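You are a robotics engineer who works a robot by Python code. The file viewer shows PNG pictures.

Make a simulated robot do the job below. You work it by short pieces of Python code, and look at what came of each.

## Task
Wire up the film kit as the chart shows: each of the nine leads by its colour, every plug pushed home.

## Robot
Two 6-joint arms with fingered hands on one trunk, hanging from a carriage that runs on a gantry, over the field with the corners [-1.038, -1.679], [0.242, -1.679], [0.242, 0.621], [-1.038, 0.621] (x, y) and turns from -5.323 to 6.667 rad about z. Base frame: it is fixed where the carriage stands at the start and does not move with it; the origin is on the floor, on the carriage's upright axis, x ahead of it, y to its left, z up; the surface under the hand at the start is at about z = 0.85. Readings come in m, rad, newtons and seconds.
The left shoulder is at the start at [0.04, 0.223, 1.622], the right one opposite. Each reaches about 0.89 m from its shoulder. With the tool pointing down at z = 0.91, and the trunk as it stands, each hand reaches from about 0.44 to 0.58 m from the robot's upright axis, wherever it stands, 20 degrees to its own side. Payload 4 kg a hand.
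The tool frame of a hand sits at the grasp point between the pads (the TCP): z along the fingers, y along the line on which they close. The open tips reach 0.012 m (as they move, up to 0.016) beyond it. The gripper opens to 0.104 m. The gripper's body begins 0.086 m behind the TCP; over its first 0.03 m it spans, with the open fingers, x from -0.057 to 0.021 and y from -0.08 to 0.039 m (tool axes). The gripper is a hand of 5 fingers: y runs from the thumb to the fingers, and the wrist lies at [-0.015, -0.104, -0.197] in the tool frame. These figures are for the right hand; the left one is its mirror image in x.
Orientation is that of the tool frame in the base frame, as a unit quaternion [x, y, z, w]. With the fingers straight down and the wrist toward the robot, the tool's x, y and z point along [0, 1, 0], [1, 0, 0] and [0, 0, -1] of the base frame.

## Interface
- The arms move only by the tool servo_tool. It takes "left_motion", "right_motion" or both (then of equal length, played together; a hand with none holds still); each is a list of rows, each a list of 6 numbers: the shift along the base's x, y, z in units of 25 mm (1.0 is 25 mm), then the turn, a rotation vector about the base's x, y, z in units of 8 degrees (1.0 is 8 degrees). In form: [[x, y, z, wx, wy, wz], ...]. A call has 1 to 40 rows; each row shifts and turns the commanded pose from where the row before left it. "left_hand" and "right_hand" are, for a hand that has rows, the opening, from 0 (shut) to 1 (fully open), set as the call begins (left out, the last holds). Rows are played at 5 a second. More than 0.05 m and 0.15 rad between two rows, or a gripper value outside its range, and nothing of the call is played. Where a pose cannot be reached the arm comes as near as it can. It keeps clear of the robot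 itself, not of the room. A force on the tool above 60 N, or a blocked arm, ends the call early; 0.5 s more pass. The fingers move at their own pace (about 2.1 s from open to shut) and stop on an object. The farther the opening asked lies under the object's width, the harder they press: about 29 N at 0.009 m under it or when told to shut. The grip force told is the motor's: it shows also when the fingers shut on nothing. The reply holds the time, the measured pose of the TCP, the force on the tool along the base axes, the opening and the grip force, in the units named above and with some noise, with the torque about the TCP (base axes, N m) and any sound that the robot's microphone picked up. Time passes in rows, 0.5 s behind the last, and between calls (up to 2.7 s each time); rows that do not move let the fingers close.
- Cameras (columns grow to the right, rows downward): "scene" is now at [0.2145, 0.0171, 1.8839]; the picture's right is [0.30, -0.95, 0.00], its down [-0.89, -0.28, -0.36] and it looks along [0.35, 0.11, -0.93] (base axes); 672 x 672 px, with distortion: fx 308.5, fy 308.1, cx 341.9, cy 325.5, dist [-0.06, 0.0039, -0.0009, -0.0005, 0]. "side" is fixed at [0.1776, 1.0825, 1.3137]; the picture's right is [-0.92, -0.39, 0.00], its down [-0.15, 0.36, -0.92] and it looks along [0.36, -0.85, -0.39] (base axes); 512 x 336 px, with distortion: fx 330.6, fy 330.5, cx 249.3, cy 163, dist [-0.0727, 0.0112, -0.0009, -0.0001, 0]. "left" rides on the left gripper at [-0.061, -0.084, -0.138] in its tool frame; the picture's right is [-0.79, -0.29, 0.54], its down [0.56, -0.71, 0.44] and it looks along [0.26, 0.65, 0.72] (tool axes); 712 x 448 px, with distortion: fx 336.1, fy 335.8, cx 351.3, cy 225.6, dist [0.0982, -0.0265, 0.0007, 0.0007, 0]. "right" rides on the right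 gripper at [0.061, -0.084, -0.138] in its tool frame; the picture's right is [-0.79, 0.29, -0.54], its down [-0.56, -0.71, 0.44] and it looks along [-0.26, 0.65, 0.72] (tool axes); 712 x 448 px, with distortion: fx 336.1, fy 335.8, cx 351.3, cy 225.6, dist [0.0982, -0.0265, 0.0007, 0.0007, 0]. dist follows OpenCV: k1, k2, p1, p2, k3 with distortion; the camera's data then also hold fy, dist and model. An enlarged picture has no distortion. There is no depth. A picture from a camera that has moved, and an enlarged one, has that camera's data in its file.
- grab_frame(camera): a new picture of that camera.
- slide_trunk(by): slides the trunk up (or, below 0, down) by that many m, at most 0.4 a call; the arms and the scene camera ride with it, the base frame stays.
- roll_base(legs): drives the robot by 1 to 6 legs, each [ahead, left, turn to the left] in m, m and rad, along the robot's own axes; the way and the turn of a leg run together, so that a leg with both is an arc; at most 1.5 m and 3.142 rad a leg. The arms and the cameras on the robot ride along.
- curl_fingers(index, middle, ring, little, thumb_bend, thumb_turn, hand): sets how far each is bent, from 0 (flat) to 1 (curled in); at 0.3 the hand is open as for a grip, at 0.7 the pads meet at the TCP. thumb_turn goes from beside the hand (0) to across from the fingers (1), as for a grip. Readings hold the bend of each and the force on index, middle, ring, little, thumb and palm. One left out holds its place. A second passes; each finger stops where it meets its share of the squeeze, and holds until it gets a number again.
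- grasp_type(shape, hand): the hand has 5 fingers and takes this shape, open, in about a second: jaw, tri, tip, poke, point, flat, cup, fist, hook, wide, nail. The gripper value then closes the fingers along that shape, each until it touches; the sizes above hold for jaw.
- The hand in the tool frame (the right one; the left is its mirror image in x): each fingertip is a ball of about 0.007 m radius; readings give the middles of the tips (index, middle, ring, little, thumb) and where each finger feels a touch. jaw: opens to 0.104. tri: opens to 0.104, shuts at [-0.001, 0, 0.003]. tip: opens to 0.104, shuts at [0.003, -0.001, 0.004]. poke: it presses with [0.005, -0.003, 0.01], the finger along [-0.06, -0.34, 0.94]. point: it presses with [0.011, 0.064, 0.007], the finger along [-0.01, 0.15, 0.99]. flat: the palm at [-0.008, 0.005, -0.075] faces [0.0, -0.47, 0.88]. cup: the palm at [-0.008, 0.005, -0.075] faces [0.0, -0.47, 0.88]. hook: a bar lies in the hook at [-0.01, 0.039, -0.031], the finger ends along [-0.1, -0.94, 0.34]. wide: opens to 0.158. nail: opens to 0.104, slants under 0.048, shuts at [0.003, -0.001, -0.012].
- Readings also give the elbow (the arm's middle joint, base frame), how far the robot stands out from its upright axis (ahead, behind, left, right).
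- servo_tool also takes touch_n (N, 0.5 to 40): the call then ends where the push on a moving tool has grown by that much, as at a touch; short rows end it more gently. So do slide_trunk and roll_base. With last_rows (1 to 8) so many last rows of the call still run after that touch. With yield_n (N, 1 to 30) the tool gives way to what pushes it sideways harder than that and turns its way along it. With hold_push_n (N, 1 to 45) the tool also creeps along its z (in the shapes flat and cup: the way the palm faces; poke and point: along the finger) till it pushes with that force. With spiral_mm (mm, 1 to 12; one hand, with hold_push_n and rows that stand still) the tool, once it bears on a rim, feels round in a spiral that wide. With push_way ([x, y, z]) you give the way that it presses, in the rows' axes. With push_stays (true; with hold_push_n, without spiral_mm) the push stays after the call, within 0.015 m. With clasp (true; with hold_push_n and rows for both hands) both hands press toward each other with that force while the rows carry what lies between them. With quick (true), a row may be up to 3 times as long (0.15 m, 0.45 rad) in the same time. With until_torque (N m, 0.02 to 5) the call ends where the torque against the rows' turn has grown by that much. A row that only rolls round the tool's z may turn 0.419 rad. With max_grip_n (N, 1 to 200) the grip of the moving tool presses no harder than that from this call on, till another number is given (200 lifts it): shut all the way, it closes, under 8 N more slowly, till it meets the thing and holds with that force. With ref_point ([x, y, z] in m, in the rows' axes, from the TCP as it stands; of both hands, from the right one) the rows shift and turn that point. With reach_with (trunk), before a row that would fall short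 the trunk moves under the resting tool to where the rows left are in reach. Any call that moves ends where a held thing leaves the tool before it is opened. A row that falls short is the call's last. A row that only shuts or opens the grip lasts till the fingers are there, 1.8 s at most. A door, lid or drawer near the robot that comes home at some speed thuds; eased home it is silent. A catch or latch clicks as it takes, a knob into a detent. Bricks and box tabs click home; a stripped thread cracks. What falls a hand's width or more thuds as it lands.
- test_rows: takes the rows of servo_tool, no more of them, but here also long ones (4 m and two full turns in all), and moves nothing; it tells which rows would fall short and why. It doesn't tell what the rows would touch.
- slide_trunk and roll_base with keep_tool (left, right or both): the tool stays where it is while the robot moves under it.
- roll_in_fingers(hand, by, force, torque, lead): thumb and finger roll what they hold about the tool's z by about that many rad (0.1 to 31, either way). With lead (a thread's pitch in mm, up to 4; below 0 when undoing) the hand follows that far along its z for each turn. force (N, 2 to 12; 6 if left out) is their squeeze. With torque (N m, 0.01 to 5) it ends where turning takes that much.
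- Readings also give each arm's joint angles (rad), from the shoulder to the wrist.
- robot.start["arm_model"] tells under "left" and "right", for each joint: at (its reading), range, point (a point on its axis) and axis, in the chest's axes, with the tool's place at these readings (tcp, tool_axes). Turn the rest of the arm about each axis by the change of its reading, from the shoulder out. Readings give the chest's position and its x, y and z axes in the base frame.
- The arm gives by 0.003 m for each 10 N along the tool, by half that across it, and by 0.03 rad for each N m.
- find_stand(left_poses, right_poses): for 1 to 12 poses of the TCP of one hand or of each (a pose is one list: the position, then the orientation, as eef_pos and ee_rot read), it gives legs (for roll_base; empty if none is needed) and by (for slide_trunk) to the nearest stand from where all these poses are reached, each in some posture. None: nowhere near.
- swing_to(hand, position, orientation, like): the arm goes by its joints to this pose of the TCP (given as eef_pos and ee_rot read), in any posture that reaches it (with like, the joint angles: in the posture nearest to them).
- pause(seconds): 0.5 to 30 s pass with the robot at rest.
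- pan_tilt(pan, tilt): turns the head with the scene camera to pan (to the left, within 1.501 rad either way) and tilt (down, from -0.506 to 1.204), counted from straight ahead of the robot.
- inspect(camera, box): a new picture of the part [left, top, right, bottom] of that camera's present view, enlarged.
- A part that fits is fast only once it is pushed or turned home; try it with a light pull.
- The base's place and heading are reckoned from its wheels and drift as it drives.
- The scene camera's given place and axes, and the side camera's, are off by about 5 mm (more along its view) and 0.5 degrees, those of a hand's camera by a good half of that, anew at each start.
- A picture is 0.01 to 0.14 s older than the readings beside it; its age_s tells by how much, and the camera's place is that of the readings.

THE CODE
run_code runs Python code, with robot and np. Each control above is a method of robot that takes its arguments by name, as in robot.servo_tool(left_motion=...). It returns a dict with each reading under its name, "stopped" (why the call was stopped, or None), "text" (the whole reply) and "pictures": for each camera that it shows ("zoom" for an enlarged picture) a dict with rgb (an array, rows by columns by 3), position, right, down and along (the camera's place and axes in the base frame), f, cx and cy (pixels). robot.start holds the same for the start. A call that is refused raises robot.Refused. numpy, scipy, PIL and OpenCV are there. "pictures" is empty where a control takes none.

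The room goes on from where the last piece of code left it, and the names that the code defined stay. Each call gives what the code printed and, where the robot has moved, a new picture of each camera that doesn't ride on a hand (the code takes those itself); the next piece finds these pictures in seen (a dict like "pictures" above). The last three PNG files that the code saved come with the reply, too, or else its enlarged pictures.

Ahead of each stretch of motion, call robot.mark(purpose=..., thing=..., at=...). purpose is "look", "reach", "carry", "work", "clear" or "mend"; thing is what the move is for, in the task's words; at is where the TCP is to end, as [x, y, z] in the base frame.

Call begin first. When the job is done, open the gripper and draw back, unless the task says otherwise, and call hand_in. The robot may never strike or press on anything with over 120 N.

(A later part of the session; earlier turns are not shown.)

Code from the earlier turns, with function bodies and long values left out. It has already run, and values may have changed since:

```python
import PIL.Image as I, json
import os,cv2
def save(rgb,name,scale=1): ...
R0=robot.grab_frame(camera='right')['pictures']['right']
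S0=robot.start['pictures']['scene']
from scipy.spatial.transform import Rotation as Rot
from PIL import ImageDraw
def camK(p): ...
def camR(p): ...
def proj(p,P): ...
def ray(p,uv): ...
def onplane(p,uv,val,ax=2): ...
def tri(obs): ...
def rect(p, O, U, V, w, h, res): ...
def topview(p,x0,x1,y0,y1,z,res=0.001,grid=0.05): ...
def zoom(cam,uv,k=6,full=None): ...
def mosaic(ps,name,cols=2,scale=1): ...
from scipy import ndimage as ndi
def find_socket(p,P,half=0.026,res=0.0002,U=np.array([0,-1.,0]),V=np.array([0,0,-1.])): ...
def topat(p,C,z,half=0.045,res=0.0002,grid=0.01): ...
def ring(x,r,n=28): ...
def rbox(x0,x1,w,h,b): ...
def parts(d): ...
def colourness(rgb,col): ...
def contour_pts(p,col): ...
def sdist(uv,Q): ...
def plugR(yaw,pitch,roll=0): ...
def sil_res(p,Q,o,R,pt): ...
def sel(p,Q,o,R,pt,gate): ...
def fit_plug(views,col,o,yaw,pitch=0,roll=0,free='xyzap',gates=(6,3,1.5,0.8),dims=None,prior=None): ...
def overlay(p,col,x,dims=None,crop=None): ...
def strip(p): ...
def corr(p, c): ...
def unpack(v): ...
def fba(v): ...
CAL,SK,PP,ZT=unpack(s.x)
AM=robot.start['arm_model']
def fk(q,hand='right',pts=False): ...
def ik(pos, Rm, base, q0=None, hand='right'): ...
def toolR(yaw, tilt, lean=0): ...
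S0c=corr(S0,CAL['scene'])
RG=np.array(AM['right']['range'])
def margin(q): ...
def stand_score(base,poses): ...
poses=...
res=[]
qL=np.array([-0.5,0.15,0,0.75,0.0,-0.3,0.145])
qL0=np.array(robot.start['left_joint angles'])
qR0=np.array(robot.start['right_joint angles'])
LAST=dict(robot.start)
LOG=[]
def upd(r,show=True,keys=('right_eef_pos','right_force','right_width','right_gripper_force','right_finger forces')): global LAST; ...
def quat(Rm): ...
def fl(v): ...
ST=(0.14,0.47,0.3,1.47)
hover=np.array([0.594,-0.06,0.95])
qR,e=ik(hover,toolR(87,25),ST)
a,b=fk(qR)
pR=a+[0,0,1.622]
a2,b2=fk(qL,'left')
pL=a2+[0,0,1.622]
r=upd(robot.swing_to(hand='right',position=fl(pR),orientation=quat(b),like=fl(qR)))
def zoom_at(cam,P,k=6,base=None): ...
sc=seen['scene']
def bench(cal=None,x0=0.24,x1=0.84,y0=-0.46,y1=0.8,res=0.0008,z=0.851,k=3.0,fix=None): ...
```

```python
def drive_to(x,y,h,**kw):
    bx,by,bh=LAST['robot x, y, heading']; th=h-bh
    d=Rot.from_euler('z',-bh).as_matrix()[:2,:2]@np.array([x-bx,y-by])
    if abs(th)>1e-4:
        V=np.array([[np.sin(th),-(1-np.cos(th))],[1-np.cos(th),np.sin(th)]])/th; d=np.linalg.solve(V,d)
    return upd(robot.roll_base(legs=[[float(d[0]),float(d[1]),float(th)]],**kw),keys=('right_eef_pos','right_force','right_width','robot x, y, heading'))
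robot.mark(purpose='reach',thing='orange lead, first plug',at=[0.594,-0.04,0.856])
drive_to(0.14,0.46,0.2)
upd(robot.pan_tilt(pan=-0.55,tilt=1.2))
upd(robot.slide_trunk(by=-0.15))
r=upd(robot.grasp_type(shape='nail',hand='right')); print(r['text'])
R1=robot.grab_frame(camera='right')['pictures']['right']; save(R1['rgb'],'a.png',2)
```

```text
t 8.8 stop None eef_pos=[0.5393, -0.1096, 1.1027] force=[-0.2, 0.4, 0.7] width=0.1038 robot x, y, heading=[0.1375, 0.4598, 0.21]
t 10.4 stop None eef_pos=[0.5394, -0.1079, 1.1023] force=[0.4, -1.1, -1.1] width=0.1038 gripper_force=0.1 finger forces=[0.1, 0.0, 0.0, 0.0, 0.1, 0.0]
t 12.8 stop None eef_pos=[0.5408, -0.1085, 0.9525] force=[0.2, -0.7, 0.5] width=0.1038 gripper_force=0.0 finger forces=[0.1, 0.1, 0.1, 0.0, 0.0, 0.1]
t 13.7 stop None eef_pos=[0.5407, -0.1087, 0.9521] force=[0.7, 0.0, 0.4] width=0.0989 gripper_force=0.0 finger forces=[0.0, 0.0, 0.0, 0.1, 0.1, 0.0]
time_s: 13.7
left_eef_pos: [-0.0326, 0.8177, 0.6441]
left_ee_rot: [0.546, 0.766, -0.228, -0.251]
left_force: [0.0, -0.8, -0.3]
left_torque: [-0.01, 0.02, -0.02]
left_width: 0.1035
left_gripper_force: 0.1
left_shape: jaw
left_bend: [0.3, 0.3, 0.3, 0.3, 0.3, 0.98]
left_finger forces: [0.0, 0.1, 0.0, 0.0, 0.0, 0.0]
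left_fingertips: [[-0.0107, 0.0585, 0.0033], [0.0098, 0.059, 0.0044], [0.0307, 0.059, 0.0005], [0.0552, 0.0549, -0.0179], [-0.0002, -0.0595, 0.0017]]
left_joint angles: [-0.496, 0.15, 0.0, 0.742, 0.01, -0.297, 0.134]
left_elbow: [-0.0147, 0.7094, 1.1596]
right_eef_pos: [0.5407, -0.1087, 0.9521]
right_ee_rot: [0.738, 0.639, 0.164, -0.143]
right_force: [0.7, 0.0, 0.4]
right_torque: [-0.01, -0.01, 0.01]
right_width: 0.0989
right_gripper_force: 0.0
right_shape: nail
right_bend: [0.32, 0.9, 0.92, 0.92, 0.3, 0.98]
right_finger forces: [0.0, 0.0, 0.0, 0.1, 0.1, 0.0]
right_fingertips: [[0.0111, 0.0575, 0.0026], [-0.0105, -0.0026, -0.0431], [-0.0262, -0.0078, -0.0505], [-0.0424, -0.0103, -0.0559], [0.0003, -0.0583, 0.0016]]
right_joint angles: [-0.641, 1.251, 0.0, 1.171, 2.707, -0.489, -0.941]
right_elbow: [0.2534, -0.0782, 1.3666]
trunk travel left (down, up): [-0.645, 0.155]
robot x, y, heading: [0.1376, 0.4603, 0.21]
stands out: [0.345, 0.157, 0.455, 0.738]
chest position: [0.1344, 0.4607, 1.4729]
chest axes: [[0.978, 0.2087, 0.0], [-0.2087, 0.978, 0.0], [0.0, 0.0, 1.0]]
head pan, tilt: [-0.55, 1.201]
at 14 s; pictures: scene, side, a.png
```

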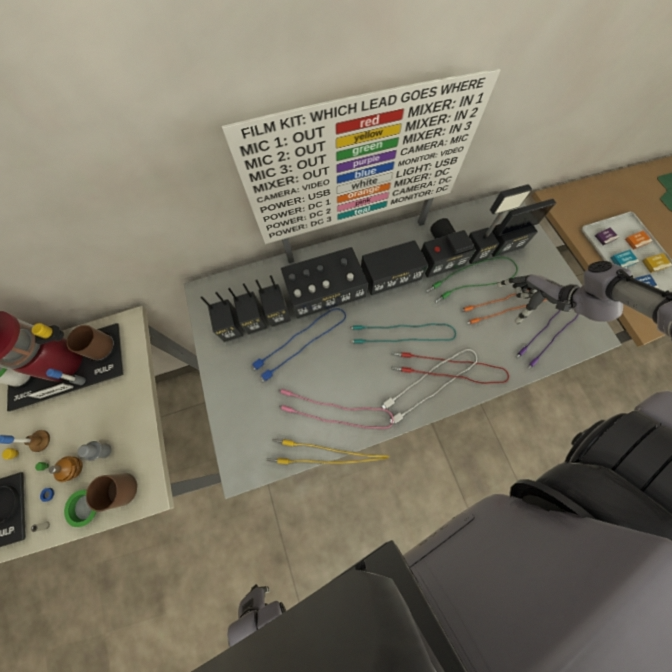

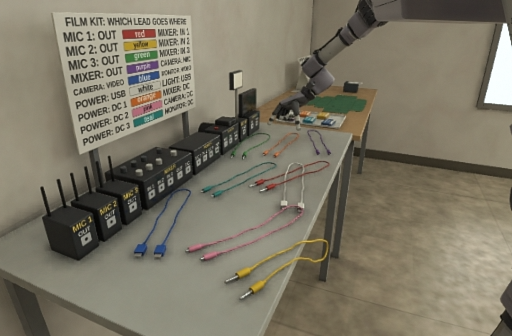

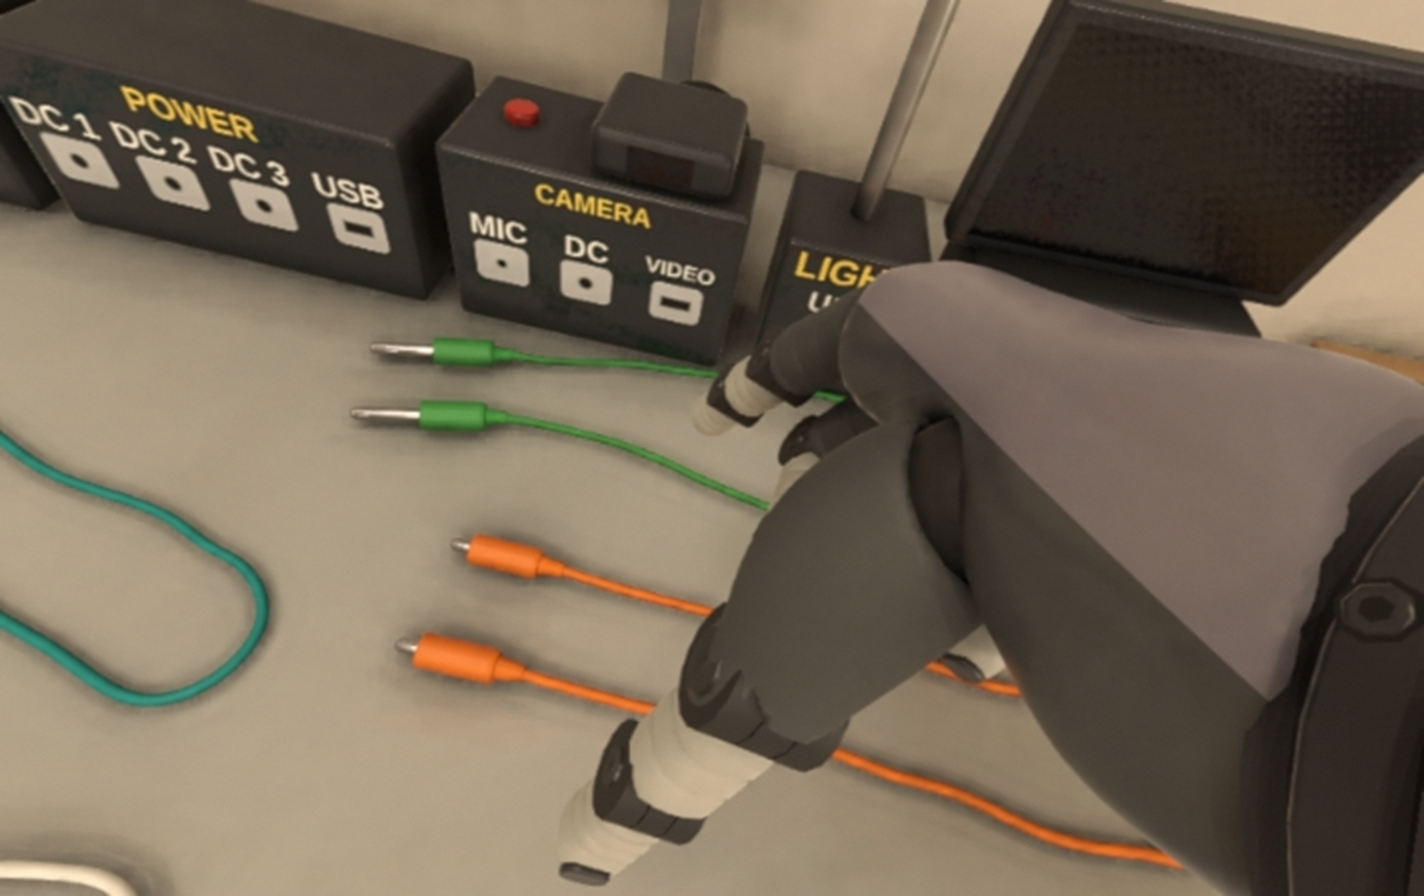

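```python
def tcp(r=None):
    r=r or LAST; return np.array(r['right_eef_pos']),Rot.from_quat(r['right_ee_rot']).as_matrix()
p,Rm=tcp()
zs=corr(zoom_at('scene',p+Rm@[0,0,-0.04],6),CAL['scene']); zd=corr(zoom_at('side',p+Rm@[0,0,-0.04],6),CAL['side'])
def dots(z,P,s=1):
    im=cv2.resize(z['rgb'].astype('uint8'),None,fx=s,fy=s,interpolation=cv2.INTER_CUBIC)
    for u in proj(z,P): cv2.circle(im,(int((u[0]+.5)*s),int((u[1]+.5)*s)),2,(255,0,0),-1)
    return im
P=p+np.array(LAST['right_fingertips'])@Rm.T
save(dots(zs,P,2),'a.png'); save(dots(zd,P,3),'b.png')
```

```text
at 14 s; pictures: a.png, b.png
```

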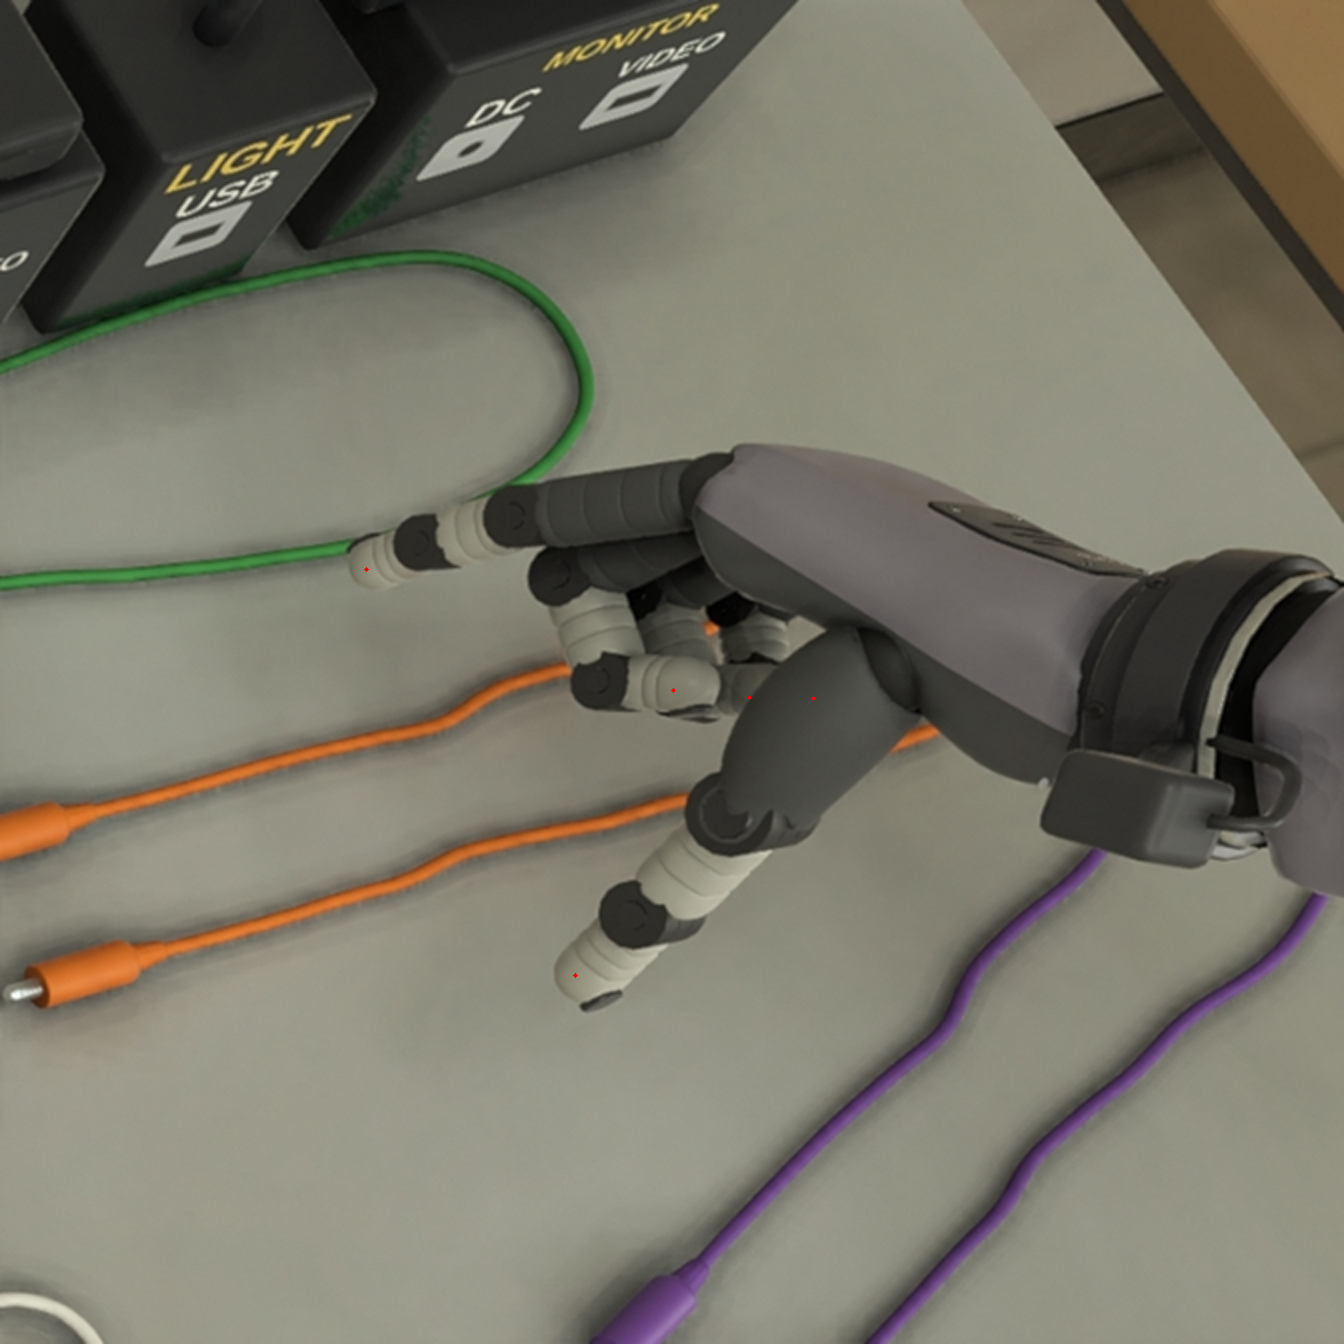

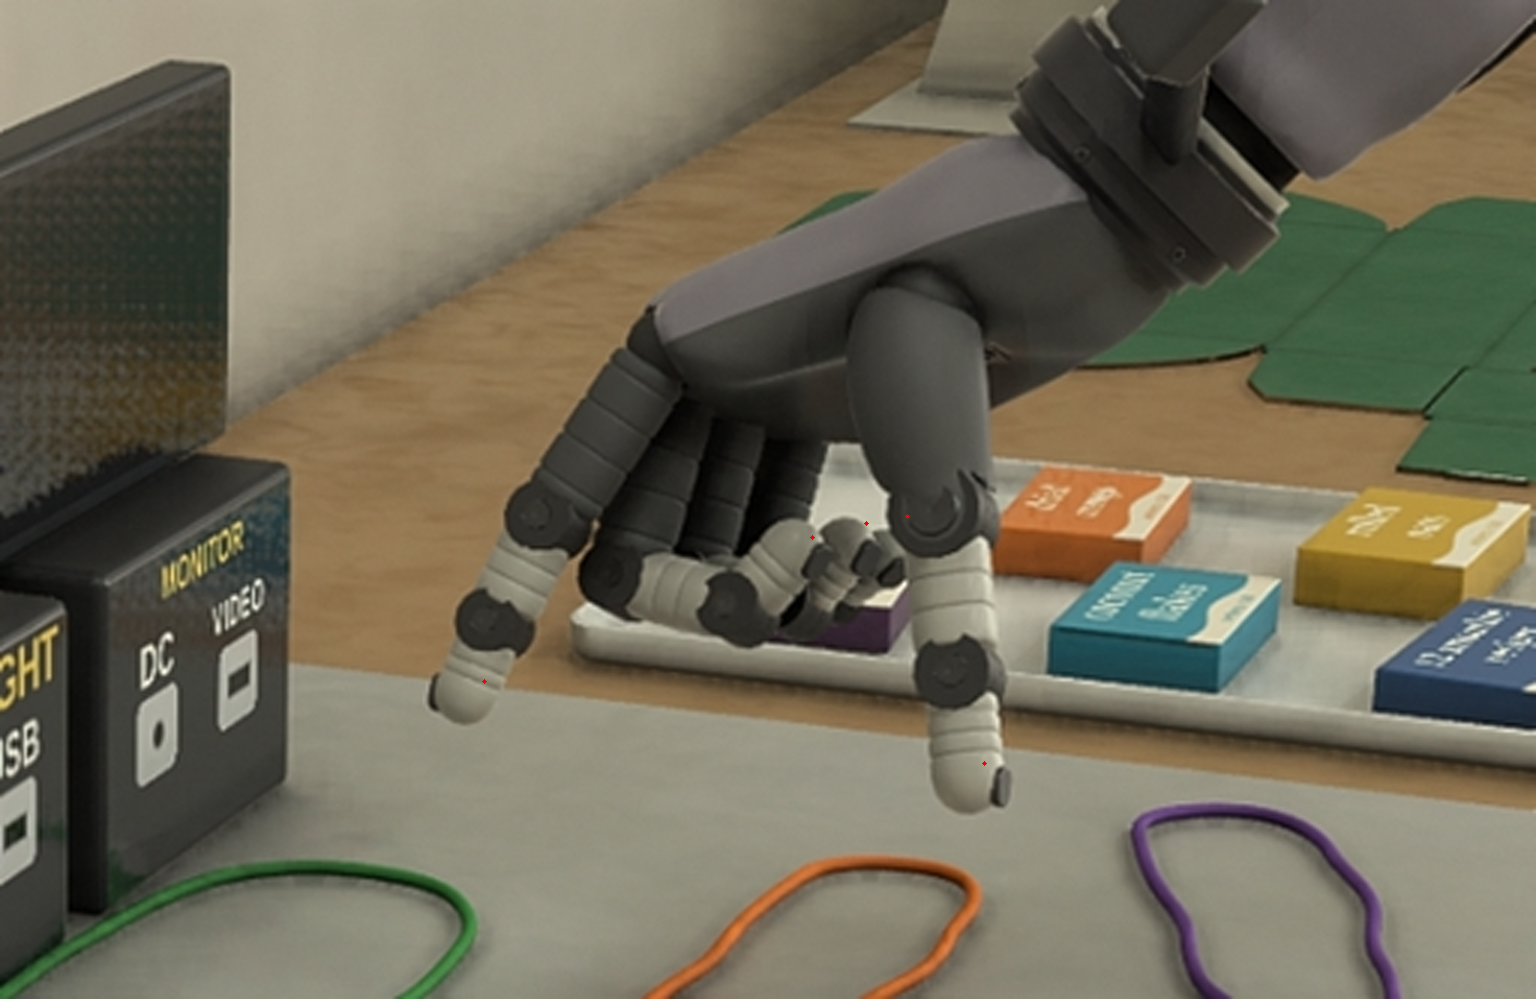

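```python
for pic,r in ((R0,robot.start),(R1,LAST)):
    p,Rm=tcp(r); print(Rm.T@(pic['position']-p), (camR(pic)@Rm).round(4).ravel())
def hz(P,k=4,cal=True):
    p=robot.grab_frame(camera='right')['pictures']['right']; z=zoom('right',proj(p,P)[0],k)
    return corr(z,CAL['right']) if cal else z
T=[]
for k,o in enumerate([(0.5943,-0.0246,0.856),(0.551,-0.0228,0.856)]):
    z=hz(np.array(o)-[0,.012,0],6); x,q=fit_plug([z],'orange',np.array(o),np.radians(87.5),free='xya',gates=(10,6,3,1.5,.8)); print(x,q); T.append(overlay(z,'orange',x))
    x,q=fit_plug([z],'orange',x[:3],x[3],free='xyza',gates=(1.5,.8)); print(x,q)
for n in ('DC2','PUSB','CMIC','CVID'):
    z=hz(SK[n],5); X,im,d=find_socket(z,SK[n]); print(n,X-SK[n],d)
p,Rm=tcp(); P=p+np.array(LAST['right_fingertips'])@Rm.T
for i in (0,4):
    z=hz(P[i],6); im=z['rgb'].astype('uint8').copy(); u=proj(z,P[i])[0]; rr=0.007*z['f']/np.dot(P[i]-z['position'],z['along'])
    cv2.circle(im,(int(u[0]),int(u[1])),int(rr),(0,255,255),1); T.append(im)
mosaic(T,'a.png',2)
```

```text
[ 0.0616 -0.0848 -0.1392] [-0.7879  0.2846 -0.5461 -0.558  -0.7051  0.4376 -0.2605  0.6495  0.7143]
[ 0.0615 -0.0856 -0.1375] [-0.7889  0.2853 -0.5442 -0.5574 -0.7051  0.4384 -0.2586  0.6492  0.7153]
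[ 0.5916 -0.0234  0.856   1.5269  0.      0.    ] [(594, 0.17)]
[ 0.5885 -0.025   0.8616  1.5293  0.      0.    ] [(601, 0.05)]
[ 0.548  -0.0216  0.856   1.5244  0.      0.    ] [(673, 0.2)]
[ 0.5453 -0.0239  0.8632  1.53    0.      0.    ] [(683, 0.04)]
DC2 [ 0.      0.0028 -0.0011] [26.2 22.2  6.8  6.6]
PUSB [ 0.      0.0025 -0.0012] [26.2 22.2 13.4  5.8]
CMIC [ 0.      0.0024 -0.0012] [26.2 22.4  4.6  4.4]
CVID [ 0.      0.0023 -0.0012] [26.4 22.2 15.4  5.6]
at 14 s; pictures: a.png
```

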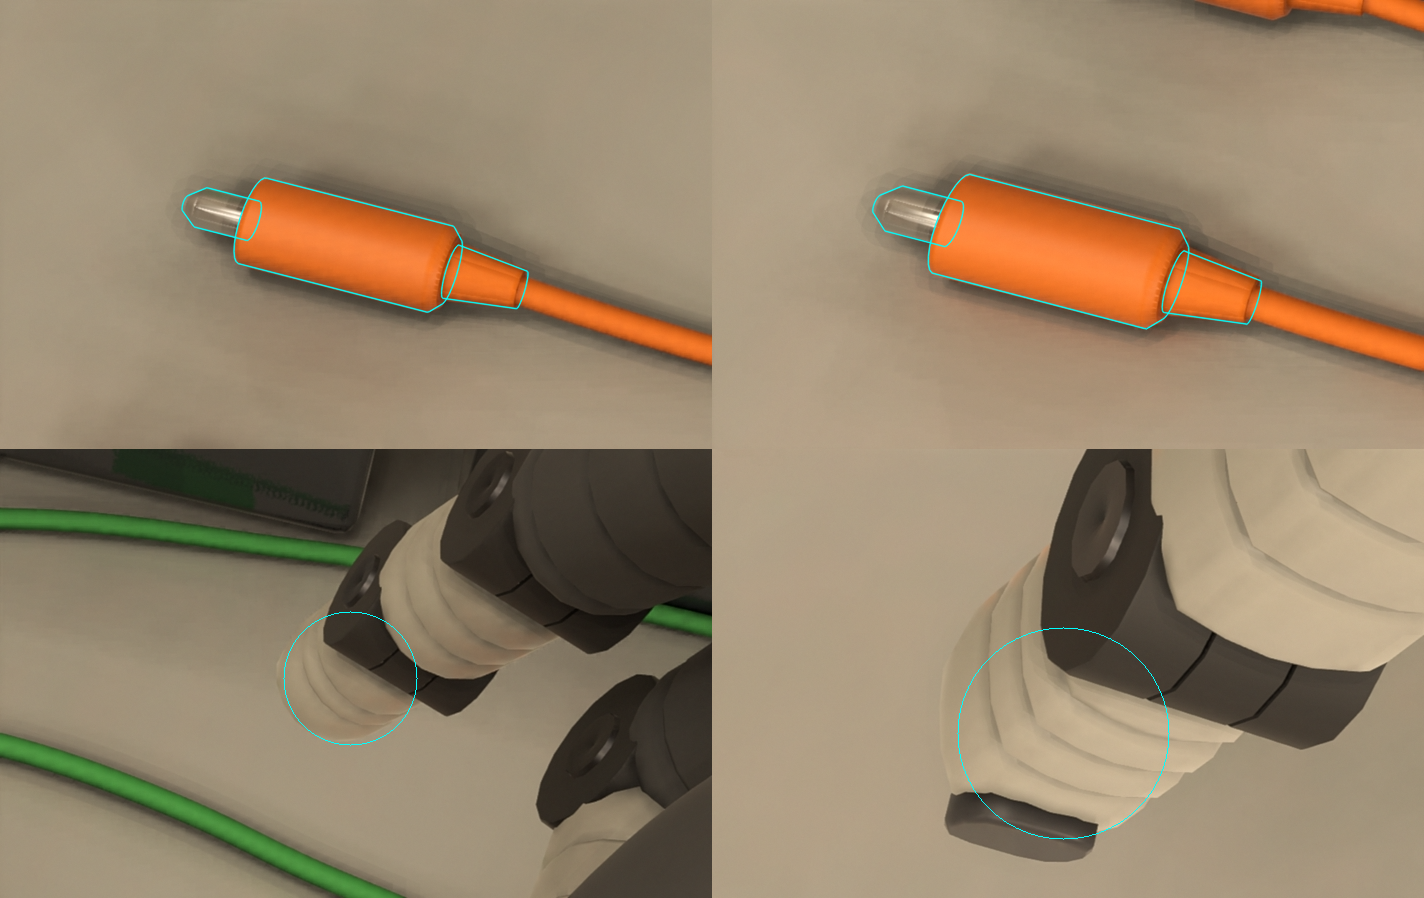

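```python
from scipy.spatial.transform import Slerp
CAMOFF=np.array([0.0615,-0.0849,-0.1382]); CAMROT=Rot.from_matrix((np.array([-0.7884,0.285,-0.5452,-0.5577,-0.7051,0.438,-0.2595,0.6493,0.7148]).reshape(3,3))).as_matrix()
OFFS=[]
def now():
    # tool pose from the hand camera's reported place (less noisy than the reading)
    pic=robot.grab_frame(camera='right')['pictures']['right']
    Rm=camR(pic).T@CAMROT; p0,R0_=tcp(); OFFS.append(np.r_[R0_.T@(pic['position']-p0),Rot.from_matrix(Rm.T@R0_).as_rotvec()])
    return pic['position']-Rm@CAMOFF,Rm
def rows_for(way,start=None,v=0.028,w=0.11,ease=True,smooth=True):
    p0,R0_=start or now(); P=[p0]+[np.array(a,float) for a,b in way]; Rs=[R0_]
    for a,b in way: Rs.append(Rs[-1] if b is None else b)
    d=[max(np.linalg.norm(P[i+1]-P[i])/v,np.linalg.norm(Rot.from_matrix(Rs[i+1]@Rs[i].T).as_rotvec())/w,1e-6) for i in range(len(way))]
    s=np.r_[0,np.cumsum(d)]; n=int(np.ceil(s[-1]))+(2 if ease and s[-1]>1.5 else 0); n=max(n,1)
    wgt=np.ones(n)
    if ease and n>=4: wgt[0]=.4; wgt[-1]=.3; wgt[-2]=.7
    t=np.clip(np.r_[0,np.cumsum(wgt)]/wgt.sum()*s[-1],0,s[-1])
    pos=np.stack([np.interp(t,s,np.array(P)[:,k]) for k in range(3)],1); rot=Slerp(s,Rot.from_matrix(Rs))(t)
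    if smooth and n>3 and len(way)>1: pos[1:-1]=(pos[:-2]+4*pos[1:-1]+pos[2:])/6
    return [[float(a) for a in np.r_[(pos[i+1]-pos[i])/0.025,(rot[i+1]*rot[i].inv()).as_rotvec()/np.radians(8)]] for i in range(n)]
def go(way,hand=None,still=0,test=True,v=0.028,w=0.11,show=True,**kw):
    rows=rows_for(way,v=v,w=w)+[[0.]*6]*still
    if test and len(rows)>3:
        t=robot.test_rows(right_motion=rows[:40])['text']
        if 'short' in t and 'No row' not in t and 'no row' not in t: print('TEST',t); raise RuntimeError('rows fall short')
    if hand is not None: kw['right_hand']=float(hand)
    for i in range(0,len(rows),40):
        r=upd(robot.servo_tool(right_motion=rows[i:i+40],**kw),show); kw.pop('right_hand',None)
        if r['stopped']: break
    return r
Rg=toolR(87.5,20); G0=np.array([0.5916,-0.0234,0.856])-0.016*np.array([np.cos(1.527),np.sin(1.527),0])
tgt=G0+[0,0,0.035]-Rg@[0.003,-0.001,-0.012]
rows=rows_for([(tgt,Rg)]); print(len(rows)); print(robot.test_rows(right_motion=rows))
```

```text
7
{'stopped': None, 'text': 'every row is in reach\nright fingertips at the last pose, as now bent (base frame): [[0.649, -0.03, 0.88], [0.587, -0.063, 0.916], [0.581, -0.08, 0.919], [0.579, -0.097, 0.918], [0.532, -0.036, 0.877]]', 'every row is in reach': '', 'right fingertips at the last pose, as now bent (base frame)': [[0.649, -0.03, 0.88], [0.587, -0.063, 0.916], [0.581, -0.08, 0.919], [0.579, -0.097, 0.918], [0.532, -0.036, 0.877]], 'pictures': {}}
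at 14 s; pictures: scene, side
```

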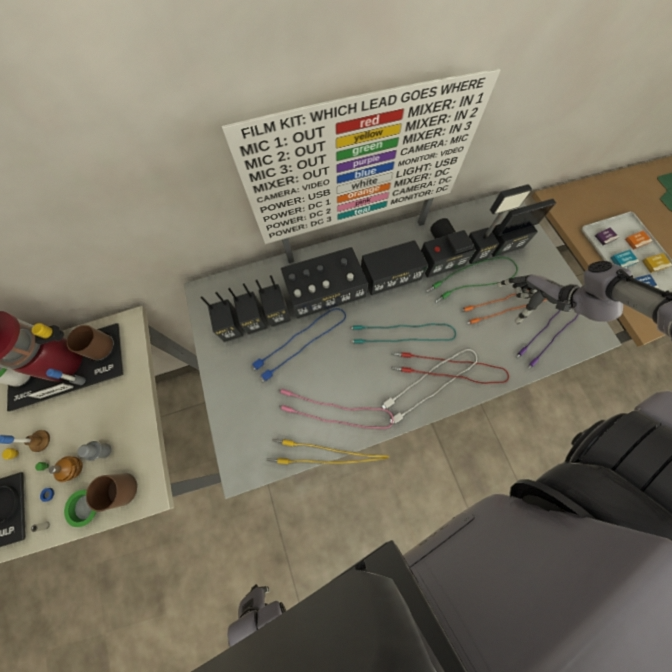

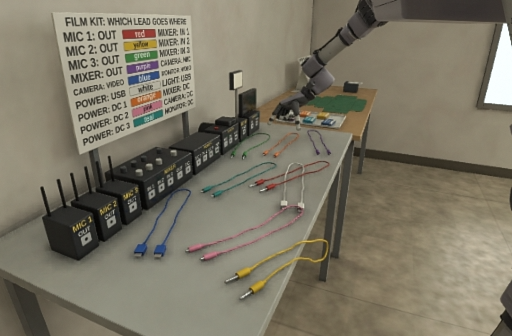

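```python
def go(way,hand=None,still=0,test=True,v=0.028,w=0.11,show=True,**kw):
    rows=rows_for(way,v=v,w=w)+[[0.]*6]*still
    if test and len(rows)>3:
        t=robot.test_rows(right_motion=rows[:40])['text']
        if not t.startswith('every row is in reach'): print('TEST',t); raise RuntimeError('rows fall short')
    if hand is not None: kw['right_hand']=float(hand)
    for i in range(0,len(rows),40):
        r=upd(robot.servo_tool(right_motion=rows[i:i+40],**kw),show); kw.pop('right_hand',None)
        if r['stopped']: break
    return r
robot.mark(purpose='reach',thing='orange lead, first plug',at=fl(G0))
r=go([(tgt,Rg)],hand=0.26,v=0.02)
print(r['right_fingertips'],r['right_bend'],now()[0],tgt)
p,Rm=now(); P=p+np.array(LAST['right_fingertips'])@Rm.T; print(P)
z=hz(G0+[0,0,0.015],3); x,q=fit_plug([z],'orange',np.array([0.5916,-0.0234,0.856]),1.527,free='xya',gates=(4,2,1,.8)); print(x,q)
zs=corr(zoom_at('scene',p,6),CAL['scene']); zd=corr(zoom_at('side',p,6),CAL['side'])
mosaic([overlay(z,'orange',x),dots(zd,P,1.35),dots(zs,P)[100:550]],'a.png',2)
```

```text
t 15.8 stop None eef_pos=[0.5915, -0.04, 0.8801] force=[0.7, 0.3, 0.0] width=0.0284 gripper_force=0.2 finger forces=[0.1, 0.1, 0.1, 0.1, 0.0, 0.0]
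[[0.0081, 0.0187, -0.0116], [-0.0101, -0.0029, -0.047], [-0.0267, -0.0068, -0.0551], [-0.0418, -0.0096, -0.0616], [0.0011, -0.0214, -0.0128]] [0.71, 0.93, 0.95, 0.96, 0.5, 1.0] [ 0.5919 -0.0376  0.8795] [ 0.592  -0.0381  0.8787]
[[ 0.6107 -0.0347  0.8931]
 [ 0.5881 -0.063   0.9202]
 [ 0.5835 -0.0812  0.9221]
 [ 0.58   -0.0975  0.9231]
 [ 0.5704 -0.0401  0.8919]]
[ 0.5922 -0.0215  0.856   1.5393  0.      0.    ] [(206, 0.14)]
at 16 s; pictures: scene, side, a.png
```

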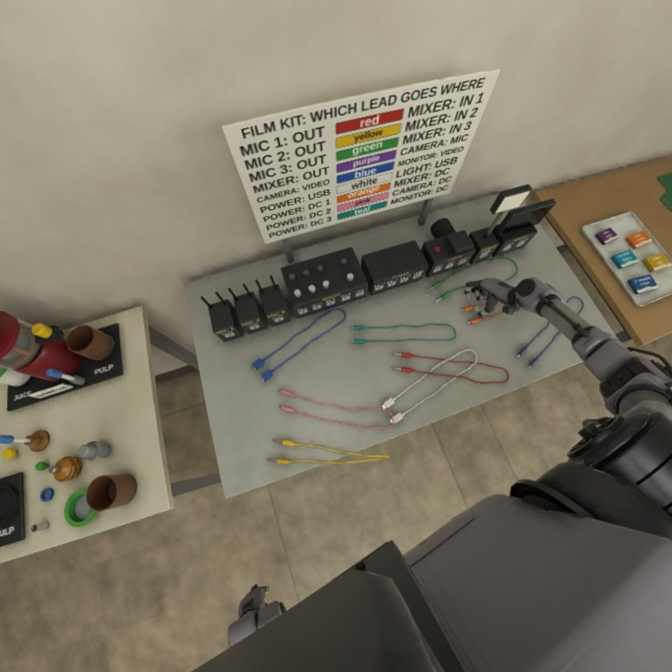

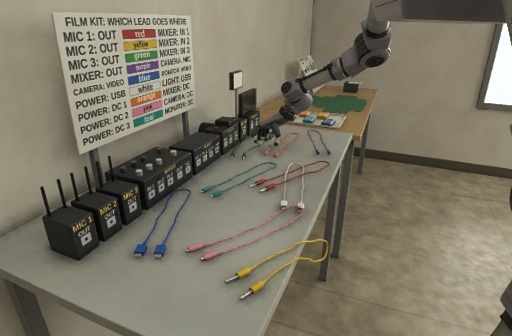

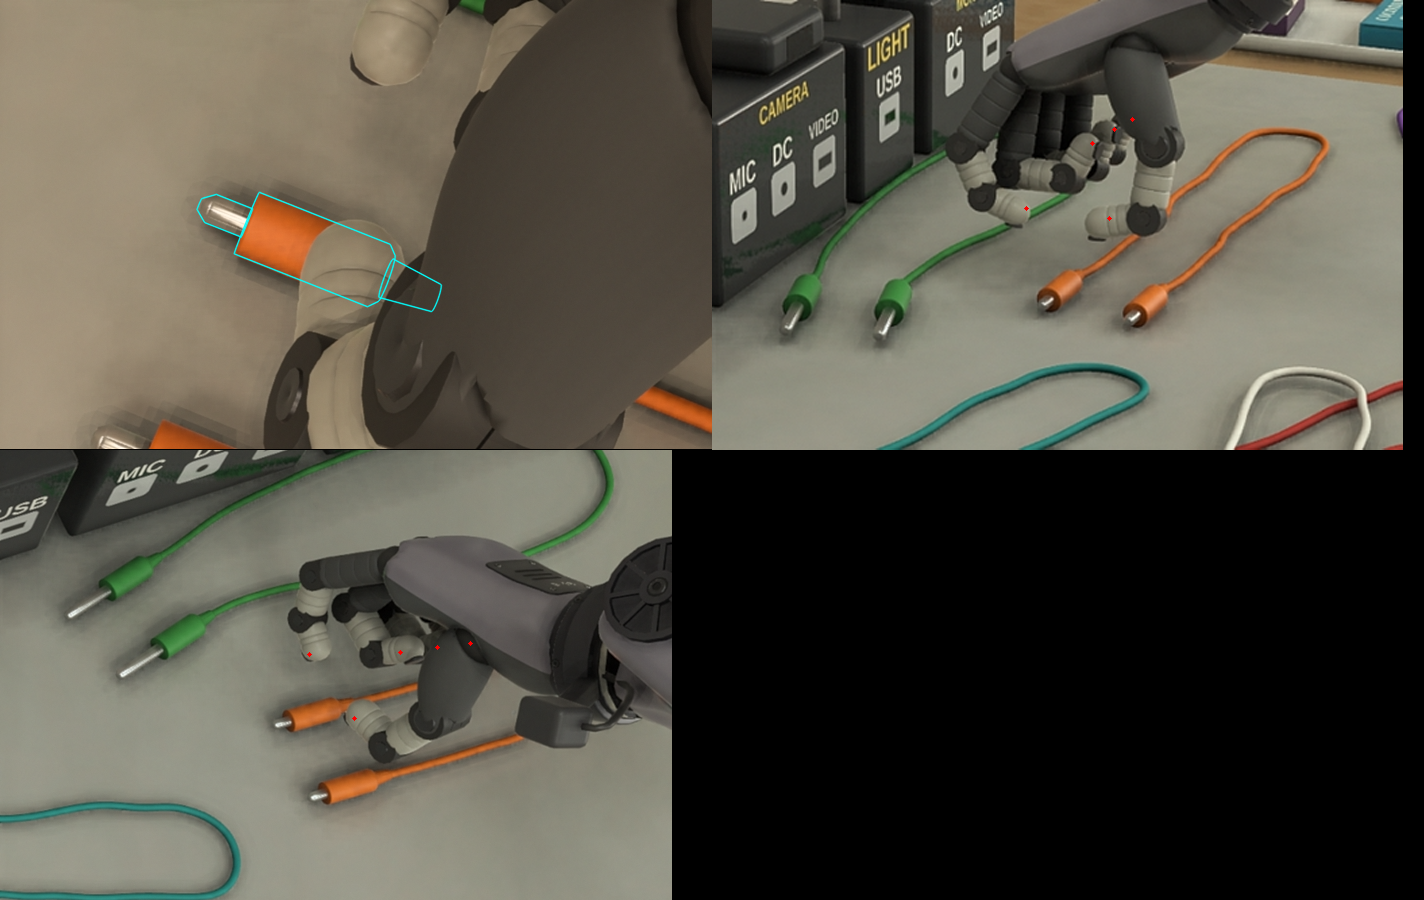

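```python
upd(robot.grasp_type(shape='tip',hand='right'))
r=upd(robot.servo_tool(right_motion=[[0,0,0,0,0,0]],right_hand=0.25))
print(r['right_fingertips'],r['right_bend'])
p,Rm=now(); P=p+np.array(LAST['right_fingertips'])@Rm.T; print(P)
z=hz(G0+[0,0,0.015],3); x,q=fit_plug([z],'orange',np.array([0.5916,-0.0234,0.856]),1.527,free='xya',gates=(4,2,1,.8)); print(x,q)
zd=corr(zoom_at('side',p,6),CAL['side'])
mosaic([overlay(z,'orange',x),dots(zd,P,1.35)],'a.png',2)
```

```text
t 16.7 stop None eef_pos=[0.5915, -0.0399, 0.8802] force=[-0.5, 0.6, -0.6] width=0.0964 gripper_force=0.0 finger forces=[0.0, 0.1, 0.0, 0.0, 0.0, 0.0]
t 18.9 stop None eef_pos=[0.5915, -0.0399, 0.8801] force=[0.1, 0.0, 0.0] width=0.0275 gripper_force=0.0 finger forces=[0.1, 0.0, 0.0, 0.1, 0.0, 0.1]
[[0.0075, 0.0185, 0.0037], [-0.0101, -0.0029, -0.047], [-0.0267, -0.0068, -0.0551], [-0.0418, -0.0096, -0.0616], [-0.0001, -0.0221, 0.0028]] [0.61, 0.93, 0.95, 0.96, 0.59, 1.0]
[[ 0.6107 -0.0299  0.8785]
 [ 0.5881 -0.0629  0.9202]
 [ 0.5835 -0.0811  0.9221]
 [ 0.58   -0.0974  0.9231]
 [ 0.5699 -0.0358  0.8769]]
[ 0.5924 -0.0215  0.856   1.5322  0.      0.    ] [(226, 0.06)]
at 19 s; pictures: scene, side, a.png
```

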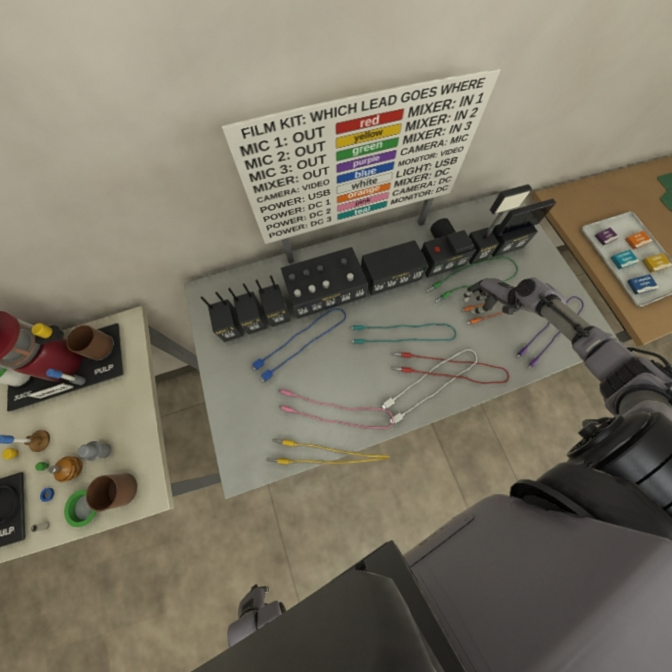

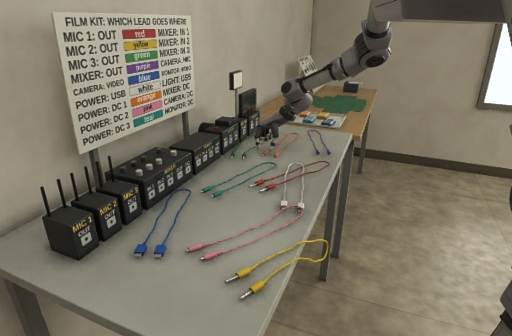

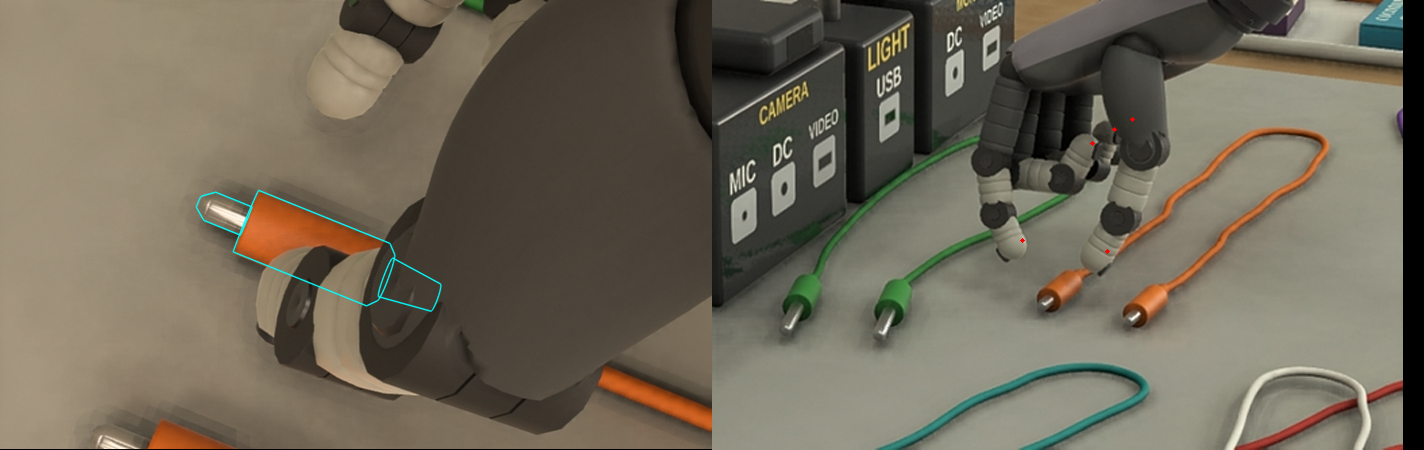

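```python
ti=np.array([0.0068,0.011,0.0038]); tt=np.array([0.0,-0.0145,0.003])
def pinchframe(ti,tt):
    y=(ti-tt)/np.linalg.norm(ti-tt); z=np.array([0,0,1.])-y*y[2]; z/=np.linalg.norm(z); return (ti+tt)/2,np.stack([np.cross(y,z),y,z],1)
PC,RP=pinchframe(ti,tt); TILT=27
def pinch_pose(C,yaw,tilt=None,lean=0):
    Rm=toolR(yaw,TILT if tilt is None else tilt,lean)@RP.T; return np.array(C)-Rm@PC,Rm
yaw=87.7; u=np.array([np.cos(np.radians(yaw)),np.sin(np.radians(yaw)),0]); G0=np.array([0.5924,-0.0215,0.856])-0.015*u
a,Rg=pinch_pose(G0+[0,0,0.010],yaw)
print(ik(a,Rg,(0.137,0.46,0.21,1.473),LAST['right_joint angles']))
r=go([(a+[0,0,0.006],Rg),(a,Rg)],v=0.008,w=0.07)
p,Rm=now(); print(p-a)
r=upd(robot.servo_tool(right_motion=[[0,0,-0.07,0,0,0]]*10,touch_n=2.5)); print(r['text'][:200])
p,Rm=now(); P=p+np.array(LAST['right_fingertips'])@Rm.T; print(P,p+Rm@PC)
z=hz(G0,4); x,q=fit_plug([z],'orange',np.array([0.5924,-0.0215,0.856]),1.527,free='xya',gates=(4,2,1,.8)); print(x,q)
zd=corr(zoom_at('side',p,6),CAL['side'])
mosaic([overlay(z,'orange',x),dots(zd,P,1.35)],'a.png',2)
```

```text
(array([-0.2586,  0.8397,  0.    ,  1.1672,  1.5849, -0.4884, -0.1333]), 5.1174822321989494e-09)
t 20.5 stop None eef_pos=[0.5915, -0.042, 0.8675] force=[-0.5, 0.4, 0.5] width=0.0272 gripper_force=0.1 finger forces=[0.0, 0.0, 0.0, 0.0, 0.0, 0.1]
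[-0.0017 -0.0005  0.0007]
t 22.2 stop stopped in row 6 (right hand): the force on the tool changed by as much as was asked; the commanded pose now lies on the row's line, as far along as the tool got eef_pos=[0.593, -0.0441, 0.8616] force=[-0.8, 0.3, 0.3] width=0.0272 gripper_force=0.2 finger forces=[0.8, 0.0, 0.1, 0.1, 0.0, 0.1]
time_s: 22.2
left_eef_pos: [-0.0311, 0.8189, 0.643]
left_ee_rot: [0.546, 0.766, -0.228, -0.251]
left_force: [0.7, 0.3, -0.3]
left_torque: [0.02, 0.02, 0.02]
left_width: 0.1035
left_gripper_force: 0.0

[[ 0.613  -0.04    0.8593]
 [ 0.5847 -0.0709  0.8988]
 [ 0.5757 -0.0875  0.8991]
 [ 0.5683 -0.1024  0.8985]
 [ 0.5727 -0.0349  0.861 ]] [ 0.5921 -0.0371  0.8598]
[ 0.5917 -0.0227  0.856   1.5366  0.      0.    ] [(437, 0.08)]
at 22 s; pictures: scene, side, a.png
```

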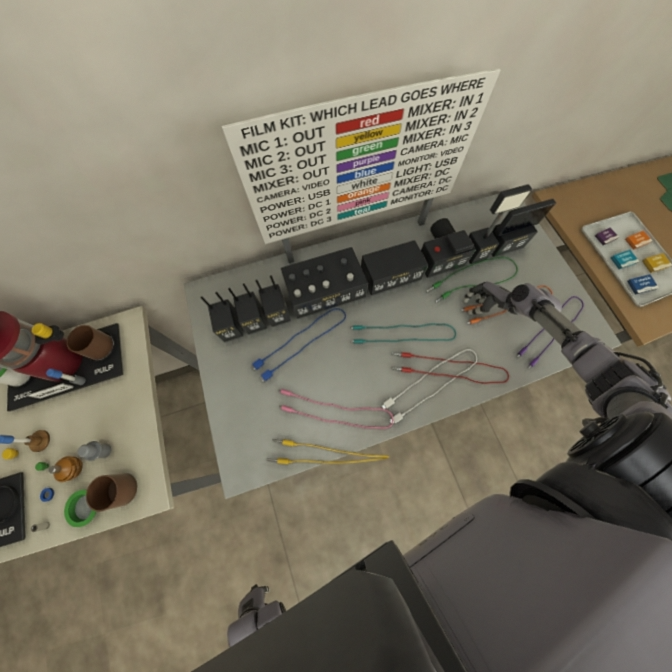

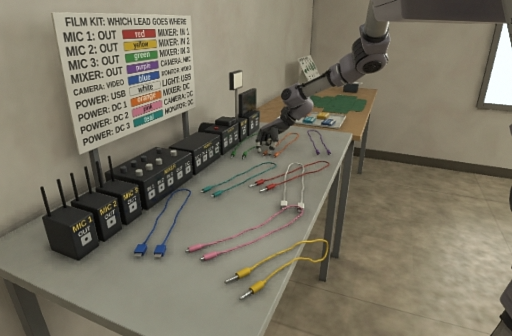

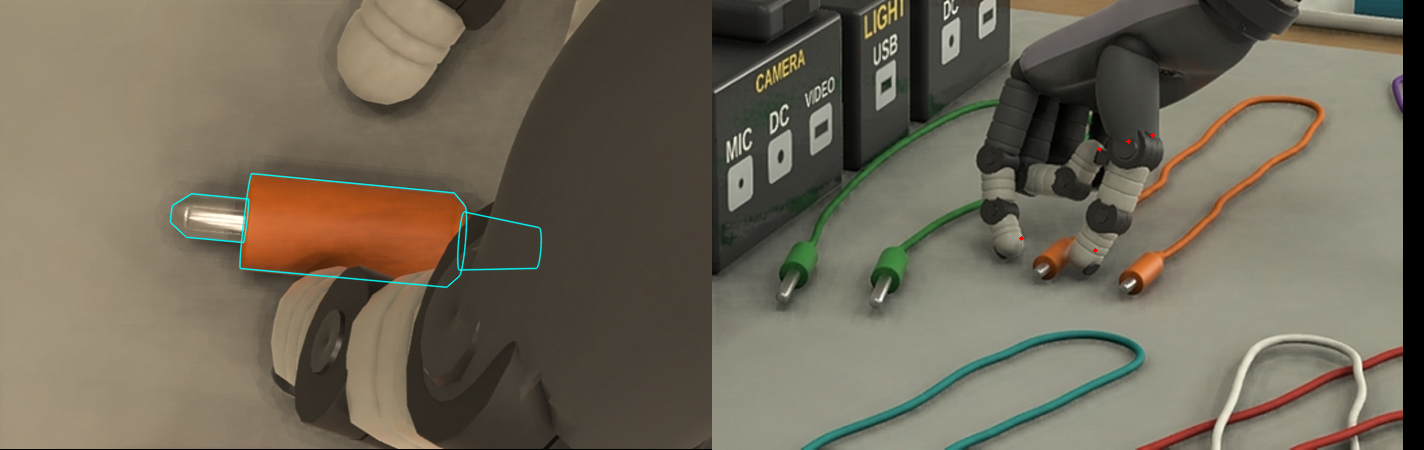

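```python
r=upd(robot.servo_tool(right_motion=[[0,0,0,0,0,0]],right_hand=0.0,max_grip_n=22))
print([l for l in r['text'].split('\n') if l.startswith('right') or not l.startswith('left')][:16])
p,Rm=now(); P=p+np.array(LAST['right_fingertips'])@Rm.T; print(P[[0,4]])
z=hz(G0,4); x,q=fit_plug([z],'orange',np.array([0.5917,-0.0227,0.858]),1.527,free='xya',gates=(4,2,1,.8)); print(x,q)
zd=corr(zoom_at('side',p,6),CAL['side'])
mosaic([overlay(z,'orange',x),dots(zd,P,1.35)],'a.png',2)
```

```text
t 23.9 stop None eef_pos=[0.5917, -0.0443, 0.8615] force=[-0.1, 1.5, 4.2] width=0.0055 gripper_force=21.5 finger forces=[18.0, 0.0, 0.0, 0.0, 21.5, 0.0]
['time_s: 23.9', 'right_eef_pos: [0.5917, -0.0443, 0.8615]', 'right_ee_rot: [0.787, 0.572, 0.155, -0.171]', 'right_force: [-0.1, 1.5, 4.2]', 'right_mean force: [-0.18, 0.5, 1.77]', 'right_torque: [0.03, 0.04, -0.05]', 'right_width: 0.0055', 'right_gripper_force: 21.5', 'right_shape: tip', 'right_bend: [0.7, 0.96, 0.98, 0.99, 0.67, 1.0]', 'right_finger forces: [18.0, 0.0, 0.0, 0.0, 21.5, 0.0]', 'right_fingertips: [[0.0058, 0.0053, 0.0029], [-0.0099, -0.0034, -0.052], [-0.0264, -0.0067, -0.0601], [-0.0419, -0.0104, -0.0652], [-0.0046, -0.0094, 0.0024]]', 'right_touch: [[0.0042, 0.005, 0.004], -, -, -, [-0.0022, -0.0054, 0.0037]]', 'right_joint angles: [-0.232, 0.826, 0.0, 1.133, 1.583, -0.497, -0.157]', 'right_elbow: [0.2481, -0.0022, 1.2405]', "right joints allow a turn about the tool's z of: [0.0, 0.0]"]
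[[ 0.5989 -0.0396  0.8626]
 [ 0.5818 -0.0445  0.8599]]
[ 0.5917 -0.0165  0.858   1.5999  0.      0.    ] [(252, 0.31)]
at 24 s; pictures: scene, side, a.png
```

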